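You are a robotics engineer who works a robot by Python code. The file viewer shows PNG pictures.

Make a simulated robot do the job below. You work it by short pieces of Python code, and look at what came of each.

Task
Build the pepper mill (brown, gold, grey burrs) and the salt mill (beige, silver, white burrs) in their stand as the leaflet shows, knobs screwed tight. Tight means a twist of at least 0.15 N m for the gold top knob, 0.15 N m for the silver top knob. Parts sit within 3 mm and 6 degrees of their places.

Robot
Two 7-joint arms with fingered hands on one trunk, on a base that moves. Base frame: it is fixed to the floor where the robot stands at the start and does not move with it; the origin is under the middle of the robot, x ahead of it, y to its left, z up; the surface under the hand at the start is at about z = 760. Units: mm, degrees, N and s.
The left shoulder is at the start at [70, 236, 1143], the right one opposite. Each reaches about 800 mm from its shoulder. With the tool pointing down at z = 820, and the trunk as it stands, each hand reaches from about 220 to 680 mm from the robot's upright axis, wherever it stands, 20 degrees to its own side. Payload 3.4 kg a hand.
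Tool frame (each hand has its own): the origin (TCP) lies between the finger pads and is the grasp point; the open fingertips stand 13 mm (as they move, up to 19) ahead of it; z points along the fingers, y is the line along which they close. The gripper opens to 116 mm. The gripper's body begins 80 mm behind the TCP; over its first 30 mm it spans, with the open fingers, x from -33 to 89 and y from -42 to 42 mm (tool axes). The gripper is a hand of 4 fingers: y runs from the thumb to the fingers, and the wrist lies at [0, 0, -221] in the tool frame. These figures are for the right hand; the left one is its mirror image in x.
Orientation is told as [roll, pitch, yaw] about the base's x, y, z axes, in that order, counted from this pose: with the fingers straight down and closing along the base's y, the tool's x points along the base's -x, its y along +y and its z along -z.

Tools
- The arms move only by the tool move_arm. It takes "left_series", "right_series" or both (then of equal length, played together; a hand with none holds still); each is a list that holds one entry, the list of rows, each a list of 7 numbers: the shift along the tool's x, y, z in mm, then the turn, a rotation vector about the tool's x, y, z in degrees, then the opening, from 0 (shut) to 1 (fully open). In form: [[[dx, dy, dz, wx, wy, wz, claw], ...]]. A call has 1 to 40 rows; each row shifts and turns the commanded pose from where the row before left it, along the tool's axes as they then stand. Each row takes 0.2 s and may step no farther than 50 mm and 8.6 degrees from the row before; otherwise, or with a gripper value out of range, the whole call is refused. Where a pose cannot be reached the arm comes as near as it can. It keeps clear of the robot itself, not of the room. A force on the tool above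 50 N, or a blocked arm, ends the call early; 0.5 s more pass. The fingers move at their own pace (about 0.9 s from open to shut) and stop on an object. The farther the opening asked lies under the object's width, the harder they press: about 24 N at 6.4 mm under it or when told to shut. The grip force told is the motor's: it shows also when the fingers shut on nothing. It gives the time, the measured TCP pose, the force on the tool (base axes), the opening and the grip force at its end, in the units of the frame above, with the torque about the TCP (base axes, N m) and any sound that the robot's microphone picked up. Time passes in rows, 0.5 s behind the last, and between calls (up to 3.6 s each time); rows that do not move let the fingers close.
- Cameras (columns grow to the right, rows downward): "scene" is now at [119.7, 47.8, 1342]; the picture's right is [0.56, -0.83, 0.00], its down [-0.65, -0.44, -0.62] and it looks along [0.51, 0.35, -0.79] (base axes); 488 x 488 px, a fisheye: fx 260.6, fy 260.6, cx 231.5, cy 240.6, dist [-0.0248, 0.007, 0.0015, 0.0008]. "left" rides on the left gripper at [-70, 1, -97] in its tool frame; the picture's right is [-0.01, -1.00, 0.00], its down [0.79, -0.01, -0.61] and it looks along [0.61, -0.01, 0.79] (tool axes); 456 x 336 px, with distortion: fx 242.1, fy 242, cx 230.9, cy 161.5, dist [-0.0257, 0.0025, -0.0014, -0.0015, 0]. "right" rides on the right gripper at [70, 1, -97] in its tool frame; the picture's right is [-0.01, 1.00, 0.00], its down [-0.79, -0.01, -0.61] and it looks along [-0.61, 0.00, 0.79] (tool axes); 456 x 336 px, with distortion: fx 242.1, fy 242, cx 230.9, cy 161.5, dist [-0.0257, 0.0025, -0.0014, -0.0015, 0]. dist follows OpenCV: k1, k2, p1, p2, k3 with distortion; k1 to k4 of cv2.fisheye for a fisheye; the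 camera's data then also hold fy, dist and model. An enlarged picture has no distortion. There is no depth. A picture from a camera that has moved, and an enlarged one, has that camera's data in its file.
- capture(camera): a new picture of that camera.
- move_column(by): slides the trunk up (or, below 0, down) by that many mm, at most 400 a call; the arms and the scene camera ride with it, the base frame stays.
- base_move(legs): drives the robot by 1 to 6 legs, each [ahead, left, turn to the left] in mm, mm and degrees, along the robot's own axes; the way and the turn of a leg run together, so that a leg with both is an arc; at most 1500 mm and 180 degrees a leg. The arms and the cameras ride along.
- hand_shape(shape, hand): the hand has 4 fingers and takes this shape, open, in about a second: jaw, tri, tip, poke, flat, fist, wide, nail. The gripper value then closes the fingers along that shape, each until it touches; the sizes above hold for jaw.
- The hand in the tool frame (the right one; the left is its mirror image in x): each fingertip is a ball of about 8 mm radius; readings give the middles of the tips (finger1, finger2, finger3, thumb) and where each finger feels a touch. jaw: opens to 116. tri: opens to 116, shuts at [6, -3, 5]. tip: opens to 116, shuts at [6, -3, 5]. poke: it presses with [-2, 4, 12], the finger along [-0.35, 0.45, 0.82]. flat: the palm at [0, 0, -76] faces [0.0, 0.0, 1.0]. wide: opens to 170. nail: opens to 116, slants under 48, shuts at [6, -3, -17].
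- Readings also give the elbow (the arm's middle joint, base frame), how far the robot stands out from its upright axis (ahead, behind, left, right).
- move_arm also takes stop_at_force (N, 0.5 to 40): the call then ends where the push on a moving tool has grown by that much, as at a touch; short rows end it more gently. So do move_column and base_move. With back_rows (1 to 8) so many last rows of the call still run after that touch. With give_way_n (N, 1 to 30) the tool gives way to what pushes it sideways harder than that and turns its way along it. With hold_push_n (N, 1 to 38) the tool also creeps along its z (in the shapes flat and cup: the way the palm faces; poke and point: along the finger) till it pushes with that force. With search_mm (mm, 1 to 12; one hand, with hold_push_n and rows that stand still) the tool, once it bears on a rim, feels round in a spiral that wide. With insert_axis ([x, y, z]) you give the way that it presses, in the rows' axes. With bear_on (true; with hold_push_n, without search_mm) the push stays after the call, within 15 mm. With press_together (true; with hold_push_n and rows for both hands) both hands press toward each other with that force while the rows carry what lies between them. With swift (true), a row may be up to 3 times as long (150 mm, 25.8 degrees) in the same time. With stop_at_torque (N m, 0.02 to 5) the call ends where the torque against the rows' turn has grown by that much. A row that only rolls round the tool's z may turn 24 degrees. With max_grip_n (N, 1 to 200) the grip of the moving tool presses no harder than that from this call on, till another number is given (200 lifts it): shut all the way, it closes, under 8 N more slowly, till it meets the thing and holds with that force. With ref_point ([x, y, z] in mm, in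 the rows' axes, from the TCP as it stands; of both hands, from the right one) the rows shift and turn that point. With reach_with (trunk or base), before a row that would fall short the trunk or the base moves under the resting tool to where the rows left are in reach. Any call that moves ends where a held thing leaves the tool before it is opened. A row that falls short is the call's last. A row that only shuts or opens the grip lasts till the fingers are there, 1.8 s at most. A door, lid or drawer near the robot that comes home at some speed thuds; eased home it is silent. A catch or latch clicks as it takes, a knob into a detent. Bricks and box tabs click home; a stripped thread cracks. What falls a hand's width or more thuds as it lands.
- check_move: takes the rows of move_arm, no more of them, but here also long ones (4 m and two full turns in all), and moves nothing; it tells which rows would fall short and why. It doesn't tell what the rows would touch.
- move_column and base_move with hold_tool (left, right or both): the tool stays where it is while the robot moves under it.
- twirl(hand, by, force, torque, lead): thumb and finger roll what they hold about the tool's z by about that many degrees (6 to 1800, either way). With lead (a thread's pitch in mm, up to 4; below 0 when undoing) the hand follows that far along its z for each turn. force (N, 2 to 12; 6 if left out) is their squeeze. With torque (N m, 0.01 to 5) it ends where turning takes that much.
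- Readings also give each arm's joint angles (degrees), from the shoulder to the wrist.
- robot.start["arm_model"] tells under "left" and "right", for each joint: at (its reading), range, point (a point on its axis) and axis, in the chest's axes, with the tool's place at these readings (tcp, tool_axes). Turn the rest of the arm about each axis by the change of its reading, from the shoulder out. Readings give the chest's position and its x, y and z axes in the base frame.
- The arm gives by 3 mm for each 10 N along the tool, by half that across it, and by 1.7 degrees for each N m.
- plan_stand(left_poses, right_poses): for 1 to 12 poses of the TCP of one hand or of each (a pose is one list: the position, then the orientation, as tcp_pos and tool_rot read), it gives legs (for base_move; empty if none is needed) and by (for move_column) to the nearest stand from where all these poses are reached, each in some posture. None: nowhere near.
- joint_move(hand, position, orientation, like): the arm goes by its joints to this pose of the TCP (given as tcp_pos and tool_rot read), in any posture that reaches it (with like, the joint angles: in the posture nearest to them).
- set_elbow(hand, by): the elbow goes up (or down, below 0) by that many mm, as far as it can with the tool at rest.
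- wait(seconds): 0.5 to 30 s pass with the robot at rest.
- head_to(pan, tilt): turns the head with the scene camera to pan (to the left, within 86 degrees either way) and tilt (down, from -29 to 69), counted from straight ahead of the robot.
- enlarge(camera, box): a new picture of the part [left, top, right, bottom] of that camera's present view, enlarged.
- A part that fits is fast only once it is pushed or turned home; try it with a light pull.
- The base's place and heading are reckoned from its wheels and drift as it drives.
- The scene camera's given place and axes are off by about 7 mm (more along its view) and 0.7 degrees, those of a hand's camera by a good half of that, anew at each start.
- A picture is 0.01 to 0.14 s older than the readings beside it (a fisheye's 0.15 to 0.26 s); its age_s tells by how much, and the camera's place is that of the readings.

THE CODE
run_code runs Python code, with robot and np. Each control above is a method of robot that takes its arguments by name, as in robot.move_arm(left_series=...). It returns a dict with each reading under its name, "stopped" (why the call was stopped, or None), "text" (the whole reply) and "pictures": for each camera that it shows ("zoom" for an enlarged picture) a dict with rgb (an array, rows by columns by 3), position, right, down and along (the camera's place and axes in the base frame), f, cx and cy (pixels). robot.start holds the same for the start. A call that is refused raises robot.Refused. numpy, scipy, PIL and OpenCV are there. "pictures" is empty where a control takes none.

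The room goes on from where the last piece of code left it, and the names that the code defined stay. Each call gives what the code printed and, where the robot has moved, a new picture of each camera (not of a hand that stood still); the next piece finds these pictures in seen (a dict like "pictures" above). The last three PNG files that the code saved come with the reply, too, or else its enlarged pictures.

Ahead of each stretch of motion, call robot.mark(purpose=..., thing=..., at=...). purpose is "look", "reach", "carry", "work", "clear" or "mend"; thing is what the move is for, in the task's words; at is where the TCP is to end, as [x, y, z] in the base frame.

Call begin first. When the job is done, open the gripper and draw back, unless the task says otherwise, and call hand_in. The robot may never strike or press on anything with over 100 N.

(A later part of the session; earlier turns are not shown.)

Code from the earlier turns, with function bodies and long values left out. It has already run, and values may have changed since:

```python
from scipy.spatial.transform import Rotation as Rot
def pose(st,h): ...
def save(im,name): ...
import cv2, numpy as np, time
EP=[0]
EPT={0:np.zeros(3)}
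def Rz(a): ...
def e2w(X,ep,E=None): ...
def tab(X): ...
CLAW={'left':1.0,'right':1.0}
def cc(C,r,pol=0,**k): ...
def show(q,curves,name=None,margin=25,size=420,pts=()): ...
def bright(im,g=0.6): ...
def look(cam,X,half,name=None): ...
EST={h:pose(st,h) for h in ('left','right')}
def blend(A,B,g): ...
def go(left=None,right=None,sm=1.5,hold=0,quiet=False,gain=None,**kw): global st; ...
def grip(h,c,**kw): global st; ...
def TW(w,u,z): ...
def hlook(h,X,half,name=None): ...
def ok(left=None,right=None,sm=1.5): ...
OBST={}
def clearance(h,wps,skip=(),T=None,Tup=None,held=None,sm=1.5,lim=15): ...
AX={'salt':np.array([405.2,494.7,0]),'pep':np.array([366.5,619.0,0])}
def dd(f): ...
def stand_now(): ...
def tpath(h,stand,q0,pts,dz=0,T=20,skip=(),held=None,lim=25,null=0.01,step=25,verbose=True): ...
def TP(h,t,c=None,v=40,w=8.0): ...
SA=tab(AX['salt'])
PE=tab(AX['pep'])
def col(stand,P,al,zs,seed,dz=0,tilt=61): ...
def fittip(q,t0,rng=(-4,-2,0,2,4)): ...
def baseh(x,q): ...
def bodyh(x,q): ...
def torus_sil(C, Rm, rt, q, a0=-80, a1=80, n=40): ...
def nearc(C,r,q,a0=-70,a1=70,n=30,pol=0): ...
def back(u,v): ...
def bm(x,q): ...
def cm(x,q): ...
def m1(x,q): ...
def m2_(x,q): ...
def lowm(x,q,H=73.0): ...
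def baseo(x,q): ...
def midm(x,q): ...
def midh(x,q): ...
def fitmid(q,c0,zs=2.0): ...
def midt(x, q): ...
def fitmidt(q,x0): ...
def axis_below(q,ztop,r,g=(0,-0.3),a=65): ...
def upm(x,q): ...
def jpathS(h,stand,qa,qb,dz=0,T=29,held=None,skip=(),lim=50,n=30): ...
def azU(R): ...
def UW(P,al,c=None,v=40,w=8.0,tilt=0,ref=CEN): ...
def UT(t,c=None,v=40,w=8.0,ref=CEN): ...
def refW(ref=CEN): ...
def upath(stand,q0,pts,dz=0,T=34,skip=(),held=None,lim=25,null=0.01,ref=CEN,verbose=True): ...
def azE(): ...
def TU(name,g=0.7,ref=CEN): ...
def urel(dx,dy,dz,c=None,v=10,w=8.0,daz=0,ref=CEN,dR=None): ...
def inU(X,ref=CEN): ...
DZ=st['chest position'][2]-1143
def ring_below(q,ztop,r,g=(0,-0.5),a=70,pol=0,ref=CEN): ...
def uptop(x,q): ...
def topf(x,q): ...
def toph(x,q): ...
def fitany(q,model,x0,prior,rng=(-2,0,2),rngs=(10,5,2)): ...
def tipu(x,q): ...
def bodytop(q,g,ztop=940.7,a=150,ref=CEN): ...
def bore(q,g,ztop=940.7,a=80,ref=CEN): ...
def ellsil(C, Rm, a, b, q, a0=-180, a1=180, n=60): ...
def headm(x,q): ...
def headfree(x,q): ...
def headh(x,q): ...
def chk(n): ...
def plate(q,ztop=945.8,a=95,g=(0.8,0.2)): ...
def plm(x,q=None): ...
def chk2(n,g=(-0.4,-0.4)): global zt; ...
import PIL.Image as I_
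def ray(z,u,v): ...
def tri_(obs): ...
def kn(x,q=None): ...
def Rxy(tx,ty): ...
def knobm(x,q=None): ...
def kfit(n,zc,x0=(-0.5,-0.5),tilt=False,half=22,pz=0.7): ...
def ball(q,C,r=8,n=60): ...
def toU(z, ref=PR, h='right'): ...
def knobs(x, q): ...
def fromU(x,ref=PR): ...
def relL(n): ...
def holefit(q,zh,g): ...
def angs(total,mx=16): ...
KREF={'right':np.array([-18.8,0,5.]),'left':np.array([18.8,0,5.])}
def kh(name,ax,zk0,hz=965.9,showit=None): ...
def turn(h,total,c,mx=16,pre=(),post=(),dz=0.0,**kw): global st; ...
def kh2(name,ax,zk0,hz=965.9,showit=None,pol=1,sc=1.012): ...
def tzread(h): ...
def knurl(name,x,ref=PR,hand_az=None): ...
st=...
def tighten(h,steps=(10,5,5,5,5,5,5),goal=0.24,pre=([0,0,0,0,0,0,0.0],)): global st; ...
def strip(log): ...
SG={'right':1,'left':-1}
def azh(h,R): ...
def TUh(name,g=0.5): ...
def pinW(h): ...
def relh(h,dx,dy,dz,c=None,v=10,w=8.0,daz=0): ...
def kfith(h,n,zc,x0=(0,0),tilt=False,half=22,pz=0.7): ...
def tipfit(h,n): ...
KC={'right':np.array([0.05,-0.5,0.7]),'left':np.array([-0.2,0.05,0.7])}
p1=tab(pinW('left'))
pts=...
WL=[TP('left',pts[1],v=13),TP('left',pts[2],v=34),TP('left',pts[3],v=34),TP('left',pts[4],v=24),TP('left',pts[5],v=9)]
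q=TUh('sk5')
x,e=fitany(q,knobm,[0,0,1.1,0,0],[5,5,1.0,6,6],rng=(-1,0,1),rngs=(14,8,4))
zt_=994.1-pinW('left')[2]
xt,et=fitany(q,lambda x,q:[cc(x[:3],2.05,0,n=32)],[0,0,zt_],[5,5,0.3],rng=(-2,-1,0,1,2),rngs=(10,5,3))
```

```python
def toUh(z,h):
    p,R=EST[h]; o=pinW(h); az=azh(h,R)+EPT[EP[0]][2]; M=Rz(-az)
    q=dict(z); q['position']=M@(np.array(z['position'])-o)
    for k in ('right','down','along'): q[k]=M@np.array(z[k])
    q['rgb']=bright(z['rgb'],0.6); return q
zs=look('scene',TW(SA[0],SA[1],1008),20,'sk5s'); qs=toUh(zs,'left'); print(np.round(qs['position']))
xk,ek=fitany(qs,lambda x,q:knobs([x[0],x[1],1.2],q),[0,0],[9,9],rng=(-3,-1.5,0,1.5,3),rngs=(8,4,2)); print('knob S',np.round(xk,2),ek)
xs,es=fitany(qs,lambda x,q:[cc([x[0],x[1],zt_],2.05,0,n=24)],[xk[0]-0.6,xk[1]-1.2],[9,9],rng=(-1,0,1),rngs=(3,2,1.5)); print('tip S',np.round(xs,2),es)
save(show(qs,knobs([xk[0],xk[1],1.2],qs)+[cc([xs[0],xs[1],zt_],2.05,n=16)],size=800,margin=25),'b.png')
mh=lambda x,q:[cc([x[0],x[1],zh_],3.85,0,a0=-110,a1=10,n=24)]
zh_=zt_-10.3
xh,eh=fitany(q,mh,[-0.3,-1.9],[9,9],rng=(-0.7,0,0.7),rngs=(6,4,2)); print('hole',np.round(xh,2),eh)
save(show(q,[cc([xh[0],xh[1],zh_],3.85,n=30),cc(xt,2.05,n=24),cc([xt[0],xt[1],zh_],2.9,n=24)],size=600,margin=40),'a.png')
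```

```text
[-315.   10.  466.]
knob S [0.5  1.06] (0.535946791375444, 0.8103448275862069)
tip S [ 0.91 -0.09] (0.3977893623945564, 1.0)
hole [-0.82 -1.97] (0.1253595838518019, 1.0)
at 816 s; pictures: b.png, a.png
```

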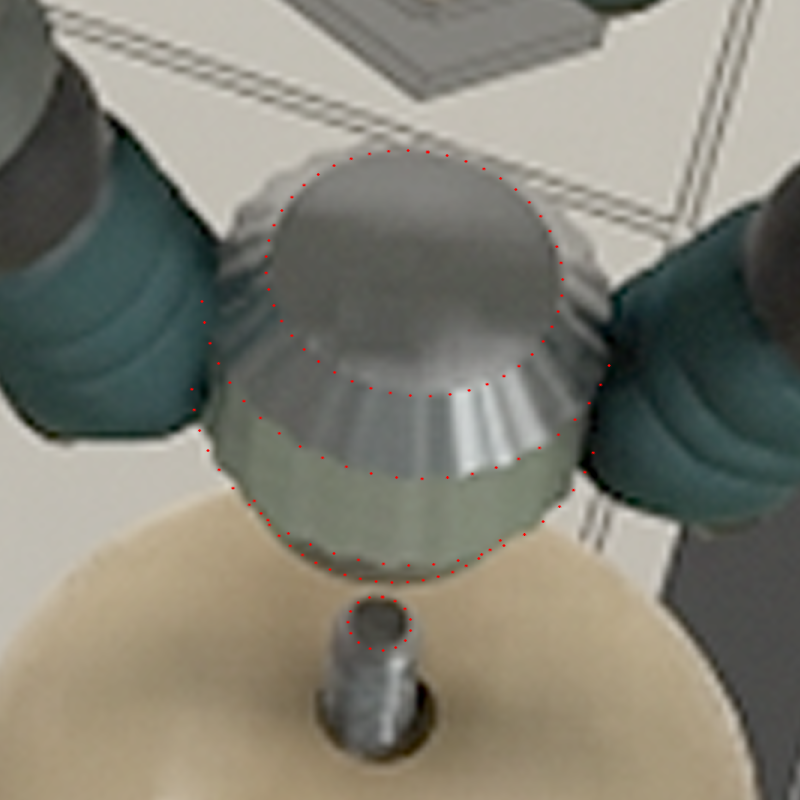

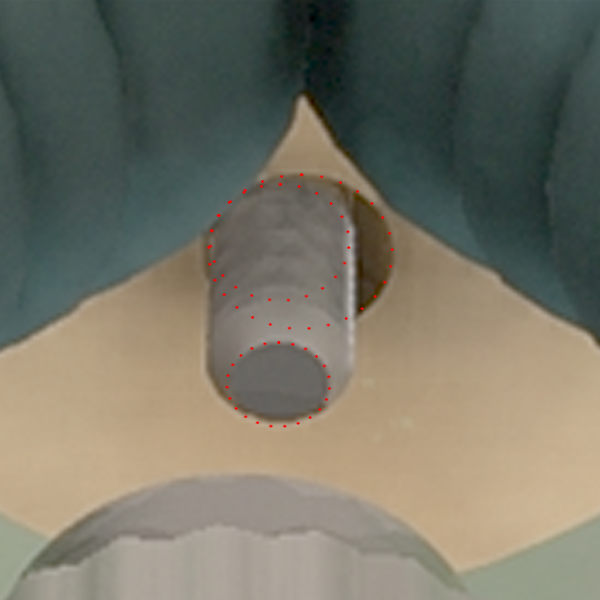

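```python
def fromUh(x,h):
    p,R=EST[h]; return pinW(h)+Rz(azh(h,R)+EPT[EP[0]][2])@np.array(x[:3],float)
def inUh(X,h):
    p,R=EST[h]; return Rz(-(azh(h,R)+EPT[EP[0]][2]))@(np.array(X)-pinW(h))
hole_minus_tip=np.array([xh[0]-xt[0],xh[1]-xt[1]])
zp0=pinW('left')[2]; zt0=zt_+0.77
# head's hole in the scene picture, as a fixed mark beside the knob
zh_s=zt0-10.3
xhs,ehs=fitany(qs,lambda x,q:[cc([x[0],x[1],zh_s],3.85,0,a0=70,a1=290,n=24)],[xs[0]-0.9,xs[1]-0.8],[9,9],rng=(-1,0,1),rngs=(3,2,1.5)); print('hole S',np.round(xhs,2),ehs)
TIP_S=fromUh([xs[0]-0.63*0.77,xs[1],zt0],'left'); HOLE_S=fromUh([xhs[0],xhs[1],zh_s],'left')
go(left=[relh('left',-0.1,-1.2,-16,v=6)],hold=2)
print(tab(pinW('left')))
hlook('left',pinW('left')+np.array([0,0,-10]),26,'sk6'); q=TUh('sk6')
x,e=fitany(q,knobm,[0.2,0.1,1.2,0,0],[5,5,0.3,6,6],rng=(-1,0,1),rngs=(14,8,4)); print('knob',np.round(x,2),e)
zt1=zt0+zp0-pinW('left')[2]; zh_=zt1-10.3
xh1,eh=fitany(q,lambda x,q:[cc([x[0],x[1],zh_],3.85,0,a0=-80,a1=30,n=24)],[-0.2,-0.7],[9,9],rng=(-0.7,0,0.7),rngs=(6,4,2)); print('hole',np.round(xh1,2),eh,'tip-knob (left)',np.round(xh1-hole_minus_tip-x[:2],2),round(zt1,2))
save(show(q,knobs(x,q)+[cc([xh1[0],xh1[1],zh_],3.85,n=30)],size=800,margin=70),'a.png')
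zs=look('scene',TW(SA[0],SA[1],1000),20,'sk6s'); qs=toUh(zs,'left')
xk,ek=fitany(qs,lambda x,q:knobs([x[0],x[1],1.2],q),[0.5,1],[9,9],rng=(-1.5,0,1.5),rngs=(8,4,2)); T=inUh(TIP_S,'left'); print('knob S',np.round(xk,2),ek,'tip-knob (scene)',np.round(T[:2]-xk,2))
save(show(qs,knobs([xk[0],xk[1],1.2],qs)+[cc(inUh(HOLE_S,'left'),3.85,n=24)],size=700,margin=35),'b.png')
```

```text
hole S [ 0.07 -0.69] (0.13484774030638075, 0.9583333333333334)
left meas-cmd [-0.39 -0.84 -0.5 ] [0.04 0.14 0.02]
left [ 419.6  504.1 1014. ] az,tilt,roll [162.8    0.28   0.2 ] F [0.3, -0.3, -0.8] T [0.03, -0.01, 0.0] gap 15.3 grip 8.0 q [70, 6, -74, 78, 67, -98, 152] elb [153.2, 653.3, 1203.5]
t 817.8 stopped: None ['left_touch: [-, [17.7, 13.6, 5.6], [19.2, -11.4, 5.1], -]', "left joints allow a turn about the tool's z of: [320.0, -20.0]"]
[ 210.14  517.1  1009.42]
knob [ 0.23  0.11  1.21  0.16 -0.49] (0.4202994985221195, 0.6914893617021277)
hole [-0.64  0.31] (0.18781928362922906, 0.875) tip-knob (left) [-0.4   1.07] -14.55
knob S [ 1.3  -0.04] (0.5144125712046901, 0.75) tip-knob (scene) [-0.59  1.29]
at 818 s; pictures: scene, left, a.png, b.png
```

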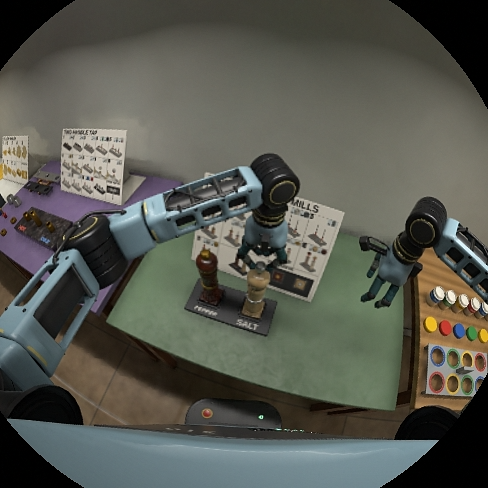

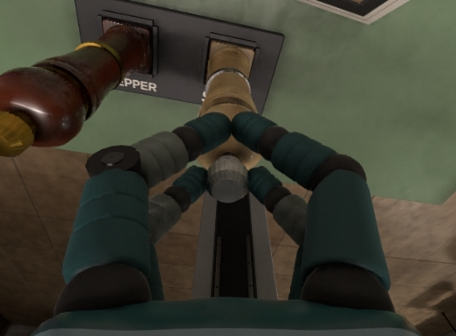

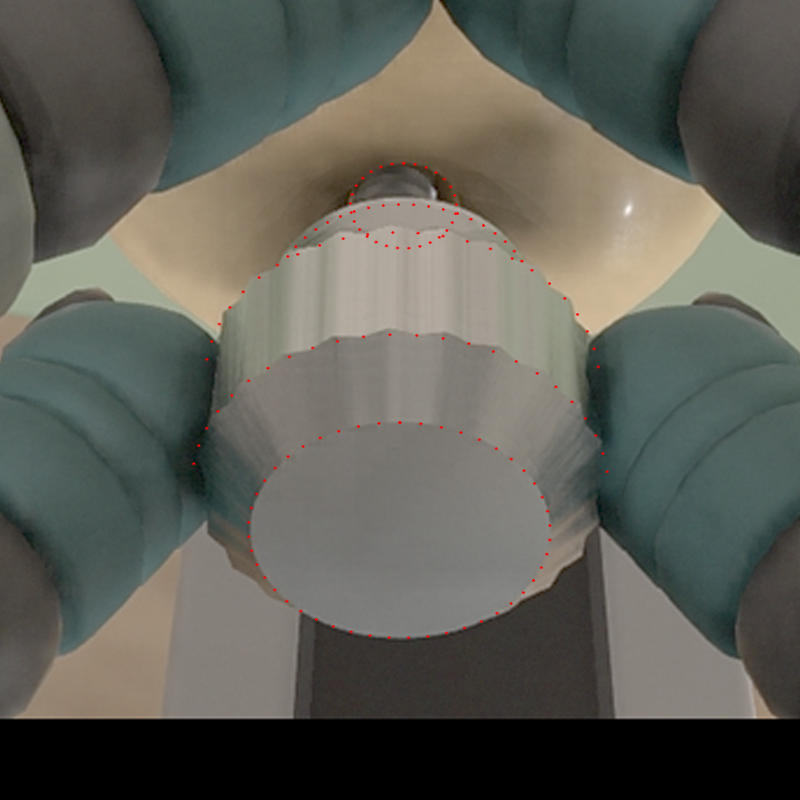

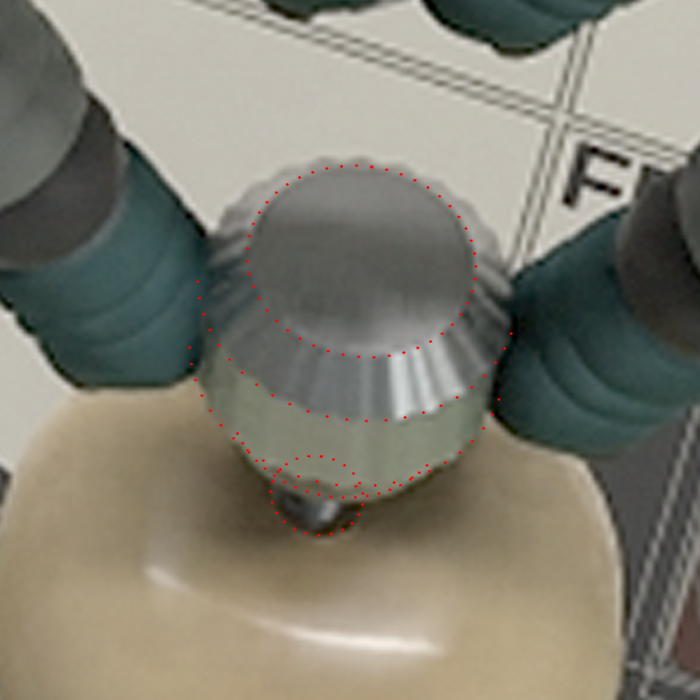

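```python
go(left=[relh('left',-0.4,0.9,-1.0,v=1)],hold=2)
def meas7(n):
    hlook('left',pinW('left')+np.array([0,0,-10]),26,n); q=TUh(n)
    x,e=fitany(q,knobm,[0.2,0.1,1.2,0,0],[5,5,0.3,6,6],rng=(-1,0,1),rngs=(14,8,4)); print('knob',np.round(x,2),e)
    zt1=zt0+zp0-pinW('left')[2]; zh_=zt1-10.3
    xh1,eh=fitany(q,lambda x,q:[cc([x[0],x[1],zh_],3.85,0,a0=-70,a1=30,n=24)],[-0.2,-0.7],[9,9],rng=(-0.7,0,0.7),rngs=(6,4,2)); print('hole',np.round(xh1,2),eh,'tip-knob (left)',np.round(xh1-hole_minus_tip-x[:2],2),round(zt1,2))
    save(show(q,knobs(x,q)+[cc([xh1[0],xh1[1],zh_],3.85,n=30)],size=700,margin=70),'a.png')
    zs=look('scene',TW(SA[0],SA[1],1000),20,n+'s'); qs=toUh(zs,'left')
    xk,ek=fitany(qs,lambda x,q:knobs([x[0],x[1],1.2],q),[0.8,0.5],[9,9],rng=(-1.5,0,1.5),rngs=(8,4,2)); T=inUh(TIP_S,'left'); print('knob S',np.round(xk,2),ek,'tip-knob (scene)',np.round(T[:2]-xk,2))
    save(show(qs,knobs([xk[0],xk[1],1.2],qs)+[cc(inUh(HOLE_S,'left'),3.85,n=24)],size=600,margin=35),'b.png')
meas7('sk7')
```

```text
left meas-cmd [-0.32 -0.74  1.23] [ 0.03  0.1  -0.08]
left [ 418.8  504.6 1014.6] az,tilt,roll [162.7    0.28   0.2 ] F [-0.5, 0.6, 0.0] T [-0.03, -0.02, -0.01] gap 15.3 grip 7.5 q [70, 6, -74, 78, 67, -98, 152] elb [152.2, 657.7, 1204.6]
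t 818.9 stopped: None ['left_touch: [-, [17.2, 12.2, 5.0], [19.0, -12.0, 4.8], -]', "left joints allow a turn about the tool's z of: [320.0, -20.0]"]
knob [ 0.19  0.11  1.17  0.22 -0.52] (0.34872240571641333, 0.7052631578947368)
hole [ 0.85 -1.48] (0.1345163487480487, 0.9166666666666666) tip-knob (left) [ 1.14 -0.72] -13.86
knob S [0.75 1.13] (0.5665799577877391, 0.7672413793103449) tip-knob (scene) [ 0.52 -0.66]
at 819 s; pictures: scene, a.png, b.png
```

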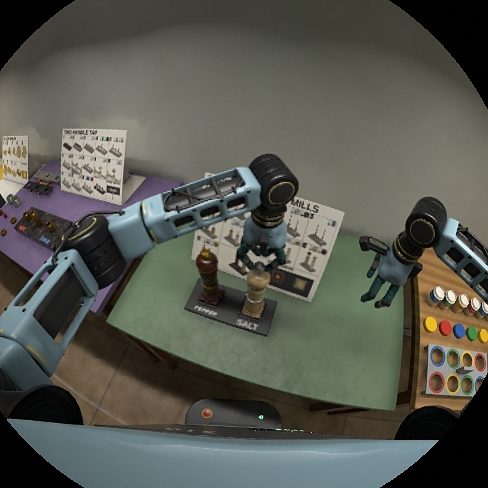

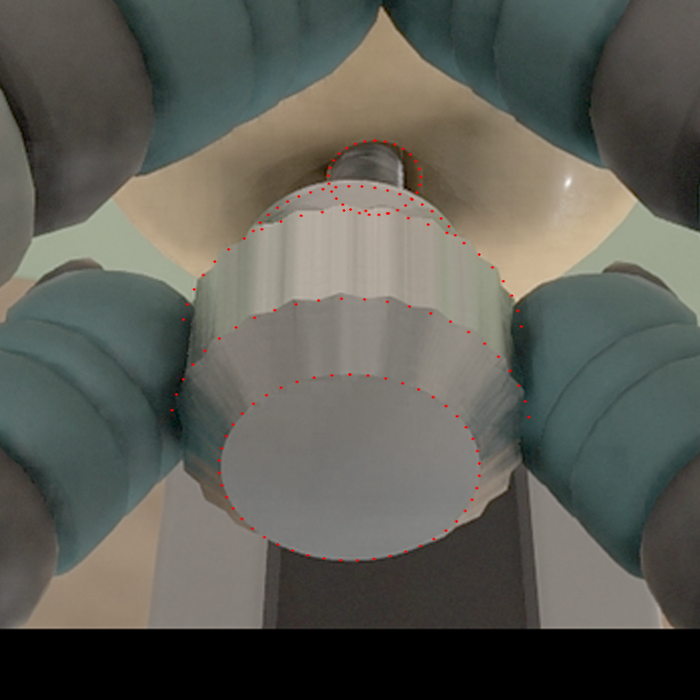

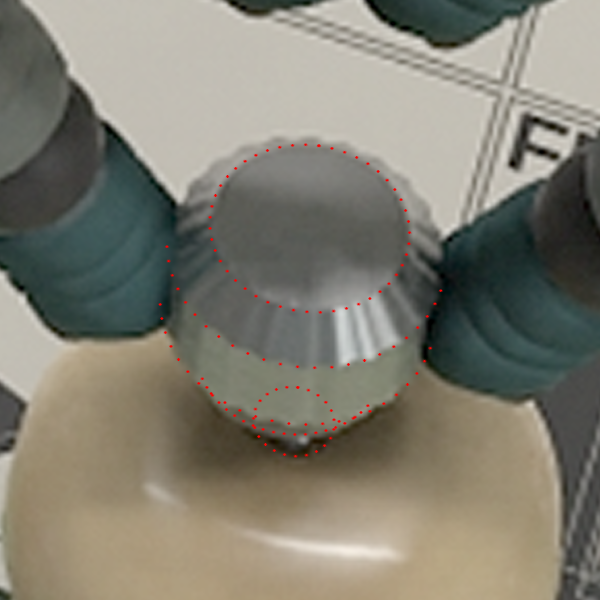

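```python
go(left=[relh('left',0.35,-0.3,-0.8,v=0.8),relh('left',0.35,-0.3,-11,v=1.0)],stop_at_force=2)
print(tab(pinW('left')),st['left_wrist_force'])
q,x=kfith('left','sk8',1.3,tilt=True,half=26,pz=1.0)
save(show(q,knobs(x,q),size=600,margin=130),'a.png')
zs=look('scene',TW(SA[0],SA[1],985),30,'sk8s'); kh2('sk8s',AX['salt'],1002,showit='b.png',pol=0)
```

```text
left meas-cmd [-0.19 -0.15  0.  ] [-0.06  0.03  0.04]
left [ 419.3  504.9 1004.5] az,tilt,roll [-178.77    0.22    0.1 ] F [0.2, -0.2, 1.6] T [-0.03, 0.01, 0.01] gap 15.3 grip 8.3 q [69, 6, -74, 78, 67, -98, 152] elb [150.5, 653.6, 1199.8]
t 821.9 stopped: stopped in row 12 (left hand): the force on the tool changed by as much as was asked; the commanded pose now lies on the row's line, as far along as the tool got ['left_touch: [-, [17.7, 12.0, 3.9], [17.8, -11.8, 5.7], -]', "left joints allow a turn about the tool's z of: [320.0, -20.0]", "stopped in row 12 (left hand): the force on the tool changed by as much as was asked; the commanded pose now lies on the row's line, as far along as the tool got"]
[209.79 517.51 999.55] [0.2, -0.2, 1.6]
sk8 [ 0.53 -0.13  1.71 -0.32  0.19] [0.39 0.69] 1.3
sk8s head [404.74 493.56] [0.55 0.62] knob side,z [  -0.93 1003.73] [0.44 0.72] foot above head top 5.41
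at 822 s; pictures: scene, left, a.png, b.png
```

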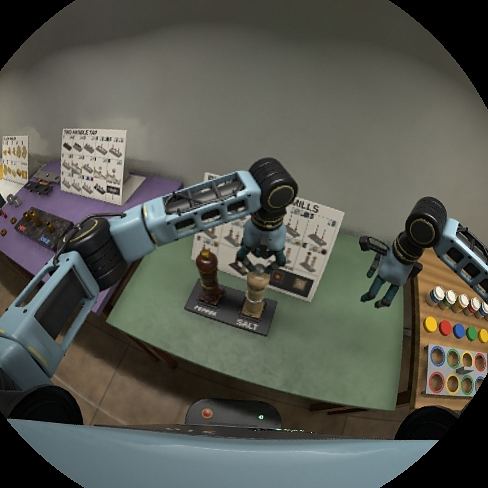

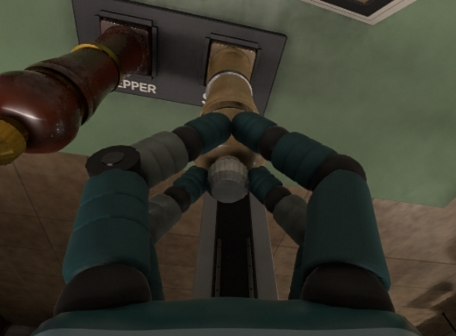

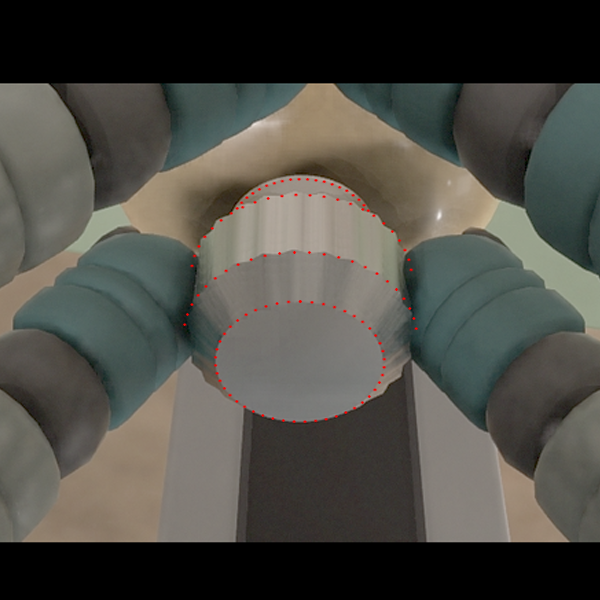

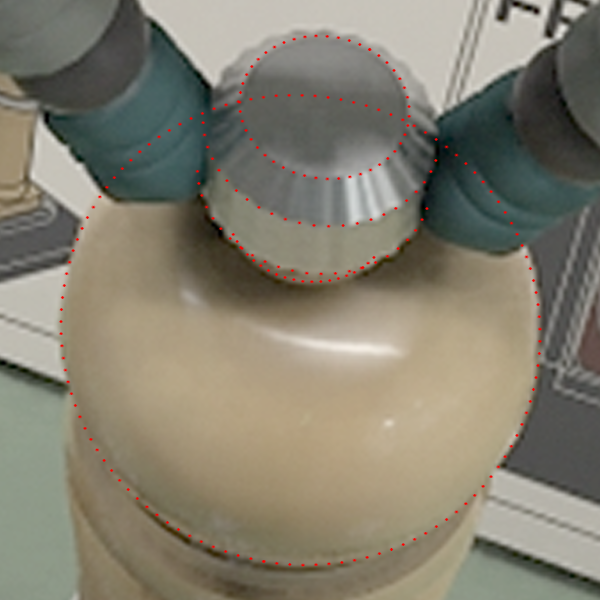

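```python
def turn(h,total,c,mx=16,pre=(),post=(),dz=0.0,**kw):
    global st
    A=angs(total,mx)
    rows=[list(r) for r in pre]+[[0,0,float(dz*a_/total),0,0,float(a_),float(c)] for a_ in A]+[list(r) for r in post]
    q7=st[h+'_joint angles'][6]; p0,R0=EST[h]
    st=robot.move_arm(**{h+'_series':[rows]},ref_point=[float(v) for v in KREF[h]],**kw)
    m=pose(st,h)
    done=sum(A)
    if st['stopped']:
        d_=np.degrees(Rot.from_matrix(R0.T@m[1]).as_rotvec()[2]); dq=SG[h]*(st[h+'_joint angles'][6]-q7)
        done=d_+360*round((dq-d_)/360)
    sh=sum((np.array(r[:3],float) for r in pre),np.zeros(3))+[0,0,dz*done/total]
    P=p0+R0@(KREF[h]+sh); R1=R0@Rz(done)
    if not st['stopped']: P=P+R1@sum((np.array(r[:3],float) for r in post),np.zeros(3))
    tgt=(P-R1@KREF[h],R1)
    if 'hold_push_n' in kw: tgt[0][2]=m[0][2]
    EST[h]=blend(tgt,m,0.2); CLAW[h]=c if st['stopped'] else rows[-1][6]
    Pm=m[0]+m[1]@KREF[h]
    F=np.array(st[h+'_wrist_force']);Tq=np.array(st[h+'_wrist_torque'])+np.cross((m[0]-Pm)/1000,F)
    print(h,'turned',round(done,1),'axis meas',np.round(tab(e2w(Pm,EP[0])),1),'F',F,'Tz',round(Tq[2],3),'gap',st[h+'_finger_gap'],'grip',st[h+'_grasp_force'],'q',np.round(st[h+'_joint angles']).astype(int).tolist(),'t',st['clock'],st['stopped'])
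    print('   touch',st.get(h+'_touch'),[l for l in st['text'].split('\n') if 'sound' in l or 'heard' in l])
    return done
KREF['left']=np.array([18.7,0,5.])
robot.mark(purpose="work",thing="silver top knob",at=[round(float(v)) for v in TW(SA[0]+10,SA[1]+16,1003)])
turn('left',310,0.1,mx=8.5,hold_push_n=2.5,stop_at_torque=0.12)
q,x=kfith('left','sk9',2.2,tilt=True,half=26,pz=1.0)
save(show(q,knobs(x,q),size=600,margin=130),'a.png')
zs=look('scene',TW(SA[0],SA[1],985),30,'sk9s'); kh2('sk9s',AX['salt'],1002,showit='b.png',pol=0); print(st['left_elbow'])
```

```text
left turned 310.0 axis meas [208.9 518.1 998.7] F [ 1.5 -1.1  2.2] Tz 0.028 gap 15.5 grip 7.8 q [79, 11, -88, 82, 80, -88, -155] t 830.0 None
   touch [None, [18.3, 11.1, 3.8], [18.4, -12.0, 5.8], None] []
sk9 [ 0.27 -0.15  2.68 -0.41  0.55] [0.32 0.74] 2.2
sk9s head [403.94 493.64] [0.65 0.63] knob side,z [  -1.   1002.84] [0.48 0.67] foot above head top 4.53
[145.8, 678.1, 1236.9]
at 830 s; pictures: scene, left, a.png, b.png
```

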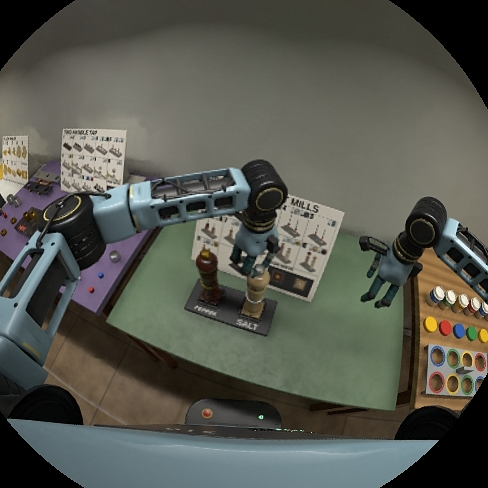

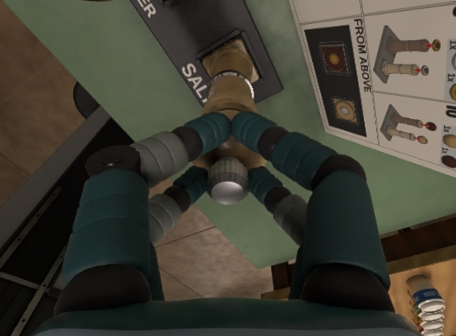

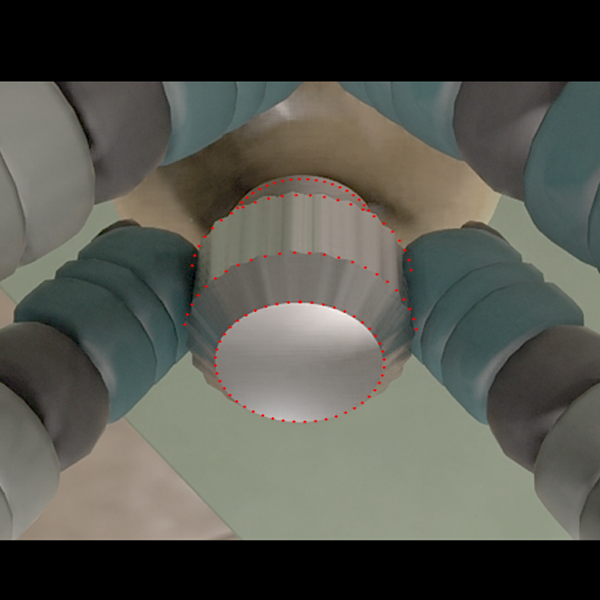

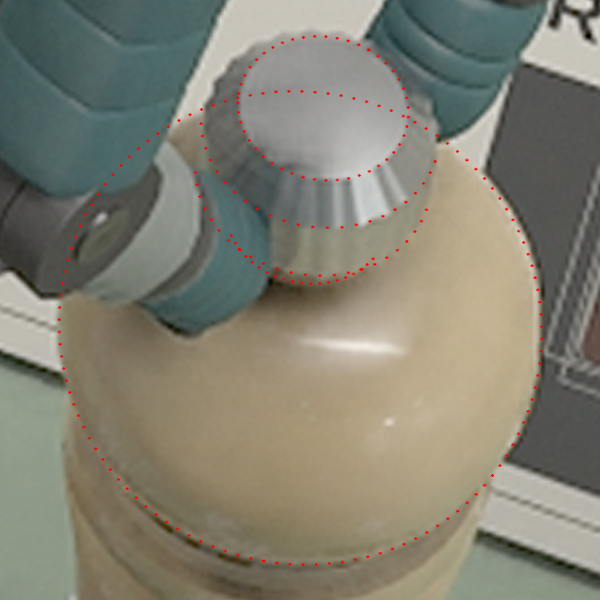

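```python
def back(n,total=315,dz=0.0):
    turn('left',-total,0.36,mx=22,dz=dz,pre=[[0,0,0,0,0,0,0.36]],post=[[0,0,0,0,0,0,0.29]],swift=True)
    q,x=kfith('left',n,1.0,half=24,pz=1.5)
    look('scene',TW(SA[0],SA[1],985),30,n+'s'); kh2(n+'s',AX['salt'],1001,showit='b.png',pol=0)
    return x
x=back('sk10',dz=-2.0)
```

```text
left turned -315.0 axis meas [209.1 518.6 999.2] F [-0.3  1.1 -0.5] Tz 0.02 gap 32.1 grip 0.0 q [59, 3, -62, 78, 53, -105, 152] t 835.3 None
   touch None []
sk10 [ 0.33 -0.77  1.28] [0.42 0.71] 1.0
sk10s head [404.24 493.22] [0.63 0.58] knob side,z [  -0.89 1003.26] [0.37 0.79] foot above head top 4.95
at 835 s; pictures: scene, left, b.png
```

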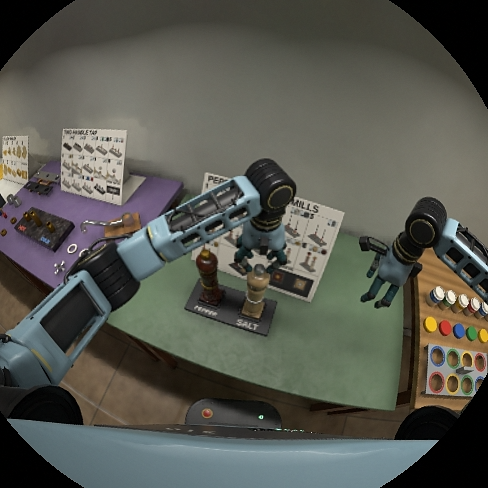

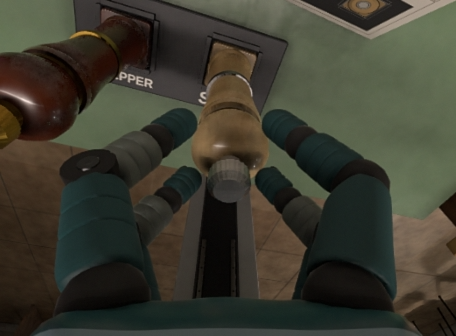

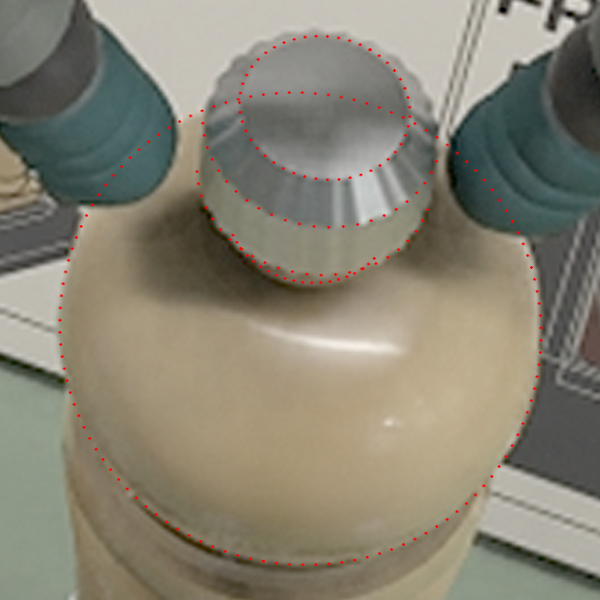

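```python
def fwd(n,x,total=315,dz=1.2,mx=14,grip_n=10,c=0.04):
    d_=np.array(x[:3])-KC['left']; pre=[]
    if np.hypot(d_[0],d_[1])>0.7 or abs(d_[2])>1.2: pre=[[float(-0.7*d_[0]),float(0.7*d_[1]),float(-0.7*d_[2]),0,0,0,0.27]]
    dn=turn('left',total,c,mx=mx,dz=dz,pre=pre+[[0,0,0,0,0,0,c]],swift=True,stop_at_torque=0.1,max_grip_n=grip_n)
    q,x=kfith('left',n,1.0,half=26,pz=1.5)
    return dn,x
dn,x=fwd('sk11',x)
look('scene',TW(SA[0],SA[1],985),30,'sk11s'); kh2('sk11s',AX['salt'],1001,showit='b.png',pol=0)
```

```text
left turned 315.0 axis meas [210.4 518.1 998. ] F [-0.5  0.1  3.2] Tz -0.0 gap 18.6 grip 9.6 q [79, 11, -88, 82, 79, -89, -155] t 846.0 None
   touch [None, [18.8, 13.0, 4.2], [17.8, -12.6, 3.0], None] []
sk11 [-1.53 -0.47  2.11] [0.32 0.72] 1.0
sk11s head [404.54 492.34] [0.5  0.69] knob side,z [  -0.54 1002.42] [0.57 0.75] foot above head top 4.1
at 850 s; pictures: scene, left, b.png
```

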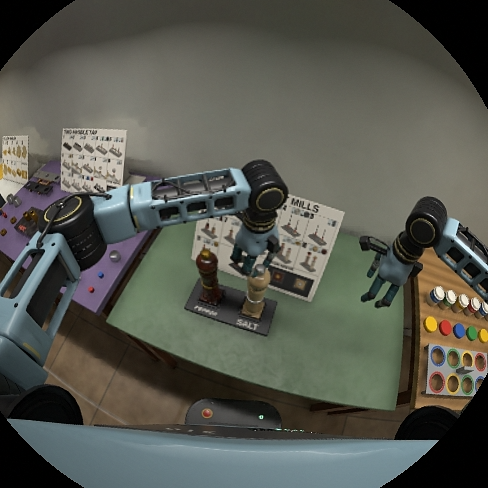

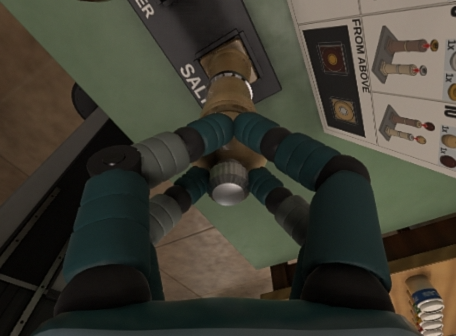

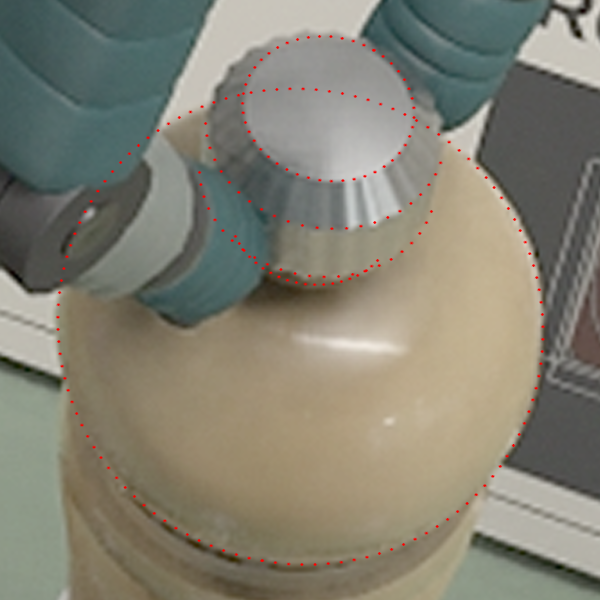

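```python
x=back('sk12',dz=-0.8)
```

```text
left turned -315.0 axis meas [ 211.1  516.3 1000.1] F [0.3 0.3 0.4] Tz -0.008 gap 32.5 grip 0.1 q [60, 3, -62, 78, 54, -105, 152] t 856.9 None
   touch None []
sk12 [0.21 0.57 1.43] [0.35 0.7 ] 1.0
sk12s head [404.06 494.07] [0.57 0.61] knob side,z [  -0.89 1002.47] [0.41 0.77] foot above head top 4.15
at 857 s; pictures: scene, left, b.png
```

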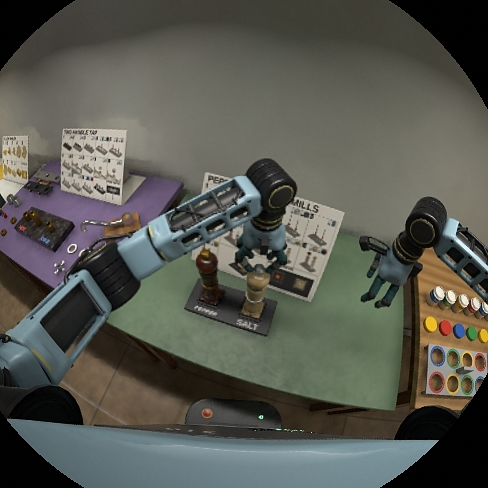

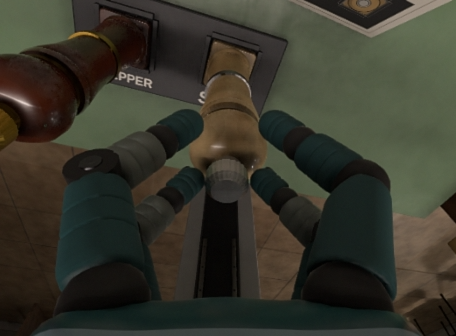

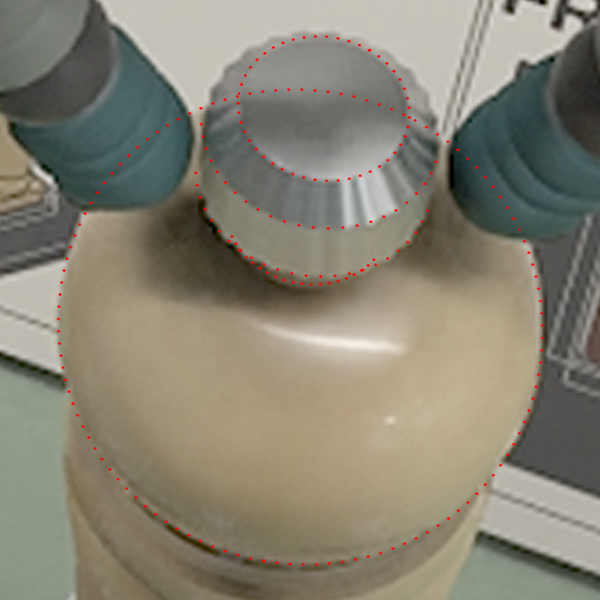

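```python
def fwd(x,total=315,dz=0.9,mx=14,grip_n=10,c=0.04,lim=0.1):
    d_=np.array(x[:3])-KC['left']; pre=[]
    if np.hypot(d_[0],d_[1])>0.8 or abs(d_[2])>1.2: pre=[[float(-0.7*d_[0]),float(0.7*d_[1]),float(-0.7*d_[2]),0,0,0,0.27]]
    dn=turn('left',total,c,mx=mx,dz=dz,pre=pre+[[0,0,0,0,0,0,c]],swift=True,stop_at_torque=lim,max_grip_n=grip_n)
    return dn,st['pictures'].get('left',{}).get('rgb')
dn,pic=fwd(x)
if not st['stopped']: x=back('sk14',dz=-0.3)
if pic is not None: save(bright(np.array(I_.fromarray(np.asarray(pic).astype(np.uint8)[110:250,158:298]).resize((420,420),I_.BICUBIC)),0.6),'a.png')
```

```text
left turned 315.0 axis meas [210.1 518.  998.4] F [-0.2  0.3 -3.8] Tz 0.035 gap 18.8 grip 10.0 q [78, 11, -87, 82, 79, -89, -155] t 867.3 None
   touch [None, [17.7, 11.6, 3.9], [19.1, -12.9, 4.1], None] []
left turned -315.0 axis meas [210.5 518.1 998.7] F [-0.2  0.  -0.2] Tz 0.022 gap 33.9 grip 0.1 q [60, 3, -63, 78, 55, -104, 152] t 872.7 None
   touch None []
sk14 [-0.89  0.27  0.45] [0.45 0.76] 1.0
sk14s head [404.   493.86] [0.52 0.67] knob side,z [  -0.95 1001.57] [0.38 0.78] foot above head top 3.25
at 873 s; pictures: scene, b.png
```

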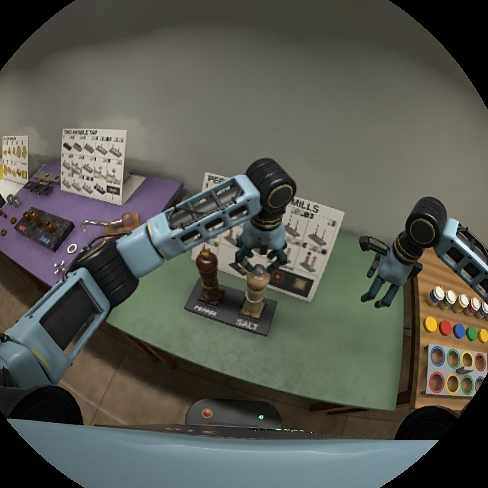

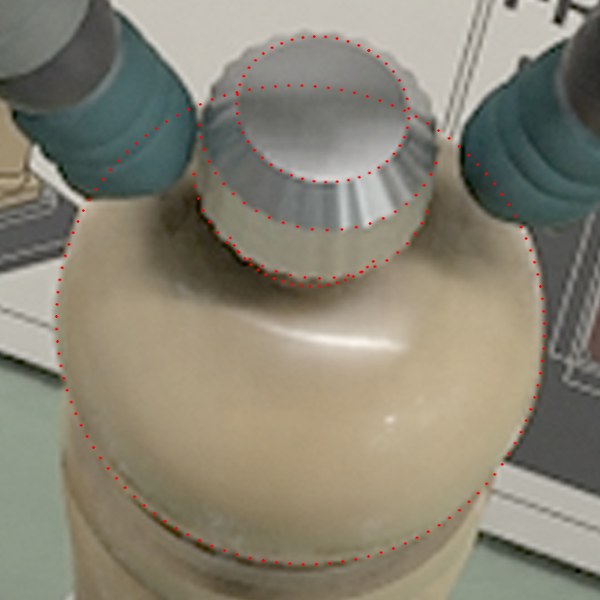

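```python
dn,pic=fwd(x,dz=1.6)
if not st['stopped']: x=back('sk16',dz=-0.9)
```

```text
left turned 315.0 axis meas [209.7 517.9 998.2] F [0.1 0.6 1.2] Tz 0.011 gap 17.4 grip 10.4 q [80, 12, -89, 82, 81, -87, -155] t 883.3 None
   touch [None, [19.2, 12.4, 4.0], [18.1, -11.7, 4.2], None] []
left turned -315.0 axis meas [209.7 516.5 997.3] F [ 0.5 -0.4 -0.5] Tz 0.009 gap 33.5 grip 0.0 q [61, 3, -64, 78, 55, -104, 152] t 888.8 None
   touch None []
sk16 [ 0.11  0.85 -0.2 ] [0.45 0.79] 1.0
sk16s head [404.13 493.99] [0.64 0.57] knob side,z [  -0.86 1000.84] [0.42 0.75] foot above head top 2.53
at 889 s; pictures: scene, b.png
```

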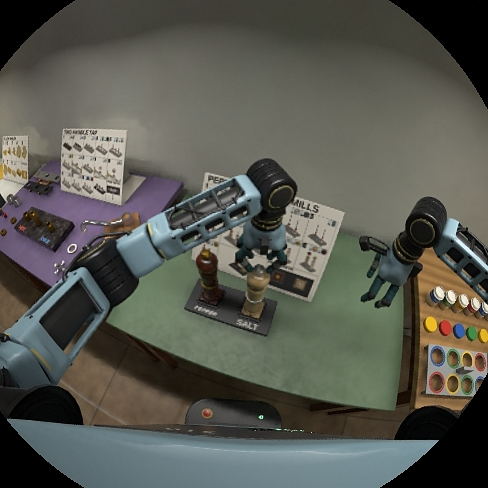

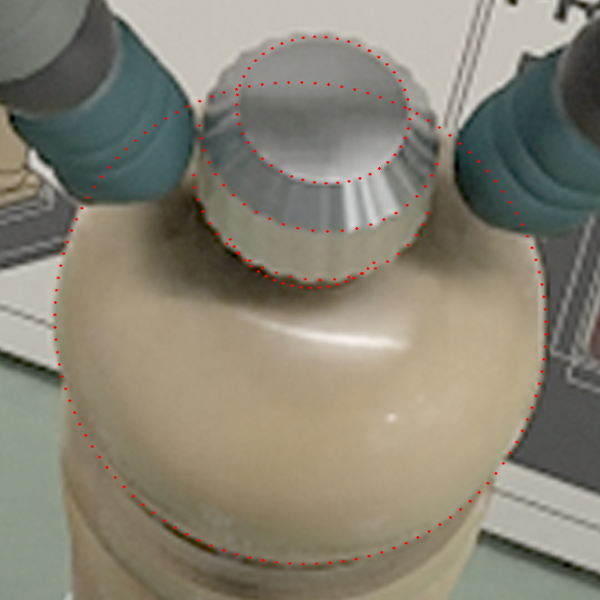

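```python
print(st['clock'],st['left_joint angles'],st['left_finger_gap'],st['left_grasp_force'],tab(pinW('left')),CLAW)
q,x=kfith('left','sk17',0.3,half=24,pz=1.5)
save(show(q,knobs(x,q),size=600,margin=130),'a.png')
look('scene',TW(PE[0],PE[1],985),30,'gkS'); kh2('gkS',AX['pep'],999,showit='b.png',pol=0)
look('scene',TW(SA[0],SA[1],985),30,'sk17s'); kh2('sk17s',AX['salt'],1000,pol=0)
```

```text
888.8 [60.7, 3.4, -63.8, 77.7, 55.3, -104.2, 152.3] 33.5 0.0 [209.85 517.33 998.33] {'left': 0.29, 'right': 0.45}
sk17 [ 0.12  0.85 -0.18] [0.44 0.79] 0.3
gkS head [367.37 618.87] [0.57 0.82] knob side,z [ -0.66 998.81] [0.35 0.75] foot above head top 0.49
sk17s head [404.13 493.99] [0.67 0.57] knob side,z [  -0.87 1000.84] [0.46 0.74] foot above head top 2.52
at 889 s; pictures: a.png, b.png
```

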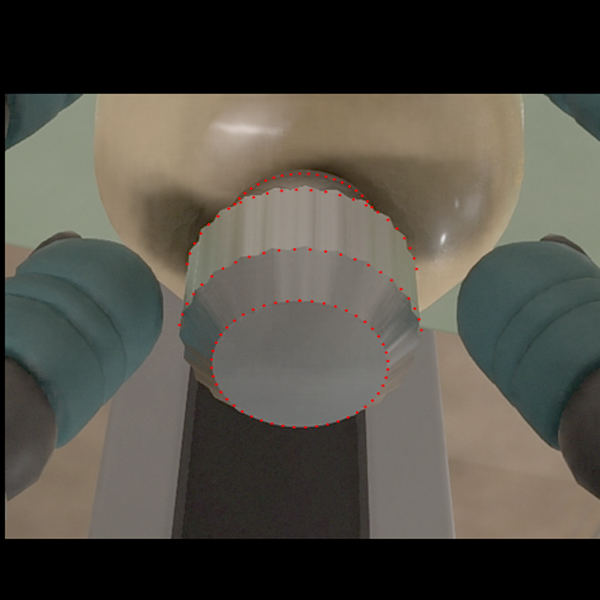

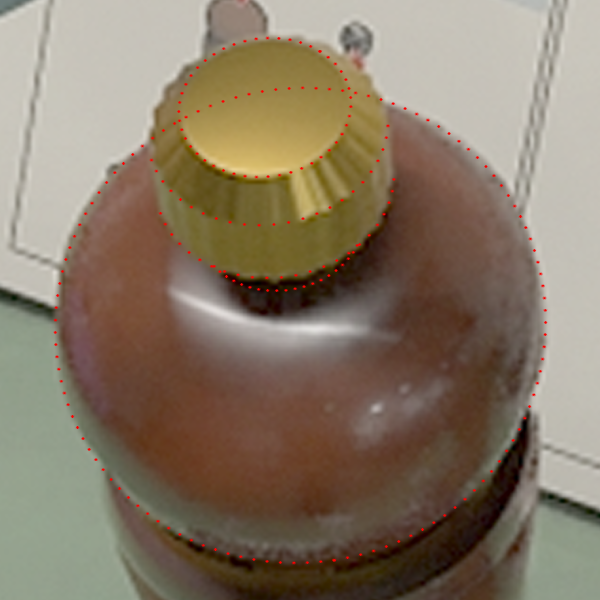

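```python
robot.mark(purpose="work",thing="silver top knob",at=[round(float(v)) for v in TW(SA[0]+10,SA[1]+16,1001)])
dn,pic=fwd(x,dz=1.5,mx=10,grip_n=11,lim=0.09)
if not st['stopped'] and tzread('left')<0.08:
    x=back('sk18',dz=-0.7)
else:
    pg=robot.capture(camera='left')['pictures']['left']
    save(bright(np.array(I_.fromarray(np.asarray(pg['rgb']).astype(np.uint8)[110:250,158:298]).resize((420,420),I_.BICUBIC)),0.6),'a.png')
```

```text
left turned 289.9 axis meas [209.8 517.7 997.5] F [ 0.1 -0.4 -0.9] Tz 0.08 gap 19.3 grip 11.0 q [79, 13, -88, 84, 79, -89, -129] t 900.9 stopped in row 33 (left hand): the torque grew by the amount asked; the commanded pose is now the measured one
   touch [None, [17.7, 13.4, 4.4], [18.9, -12.0, 4.0], None] []
at 902 s; pictures: scene, left, a.png
```

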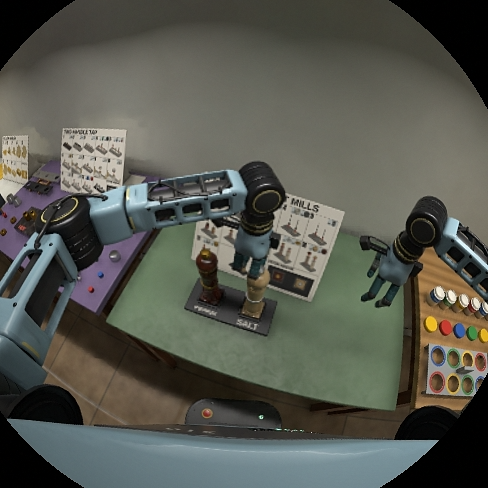

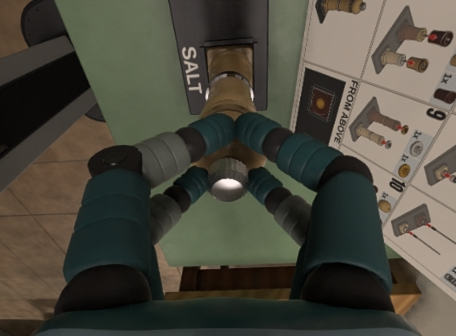

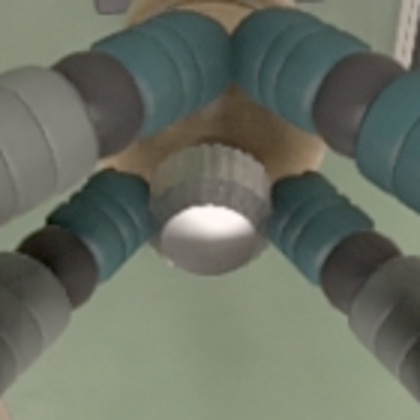

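```python
q,x=kfith('left','sk19',1.0,half=24,pz=1.5)
save(show(q,knobs(x,q),size=600,margin=130),'a.png')
print(st["left joints allow a turn about the tool's z of"])
S4=look('scene',TW(210,585,765),150,'stand4')
```

```text
sk19 [ 0.3  -0.04  0.7 ] [0.44 0.84] 1.0
[40.0, -310.0]
at 907 s; pictures: a.png
```

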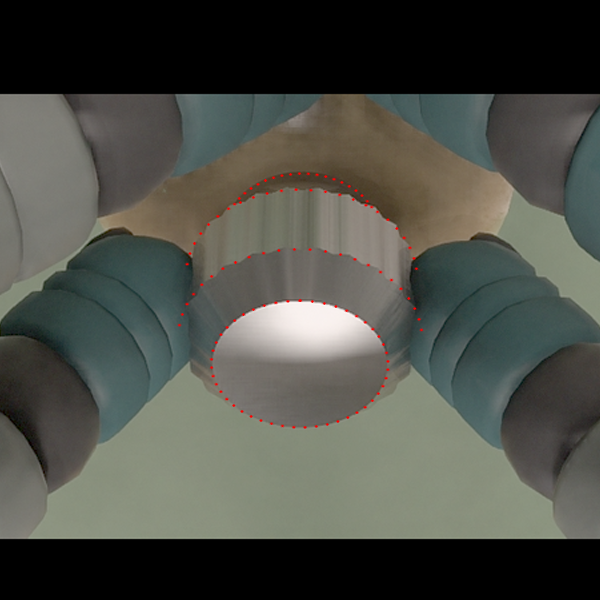

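```python
log=tighten('left',steps=(8,6,6,5,5,5,4),goal=0.24)
print([l[:3] for l in log])
strip(log)
q,x20=kfith('left','sk20',0.7,half=22,pz=1.5)
S5=look('scene',TW(210,585,765),150,'stand5'); save(np.hstack([S4['rgb'],S5['rgb']]),'c.png')
print(st["left joints allow a turn about the tool's z of"])
```

```text
left turned 8.0 axis meas [209.8 518.7 997.1] F [-0.1 -1.7  1.7] Tz 0.154 gap 19.2 grip 24.1 q [79, 12, -88, 83, 79, -89, -137] t 914.6 None
   touch [None, [16.8, 12.7, 3.5], [18.6, -11.6, 4.5], None] []
left turned 6.0 axis meas [210.4 517.8 996.9] F [ 0.  -0.6  1.1] Tz 0.2 gap 19.2 grip 24.2 q [79, 12, -88, 83, 80, -89, -143] t 916.2 None
   touch [None, [18.1, 13.2, 4.4], [19.1, -12.3, 3.9], None] []
left turned 6.0 axis meas [209.2 520.2 997.5] F [0.5 0.2 1.9] Tz 0.061 gap 19.1 grip 23.6 q [79, 12, -88, 82, 80, -89, -150] t 917.8 None
   touch [None, [20.6, 12.4, 3.5], [19.8, -11.6, 4.3], None] []
left [ 403.5  516.6 1002. ] az,tilt,roll [172.5   0.5   0.5] F [-0.6, -0.3, -0.4] T [-0.01, 0.01, -0.06] gap 35.1 grip 0.1 q [79, 12, -88, 82, 80, -89, -150] elb [144.5, 678.2, 1237.5]
t 919.8 stopped: None ["left joints allow a turn about the tool's z of: [20.0, -340.0]"]
[[-19.0, 25.3, 4.9], [19.0, 25.4, 4.8], [19.0, -24.9, 5.2], [-18.5, -25.7, 4.8]]
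[(8, 0.154, 0.15), (6, 0.2, 0.2), (6, 0.061, 0.07)]
sk20 [-0.66 -0.86  1.93] [0.53 0.75] 0.7
[20.0, -340.0]
at 920 s; pictures: scene, left, b.png, c.png
```

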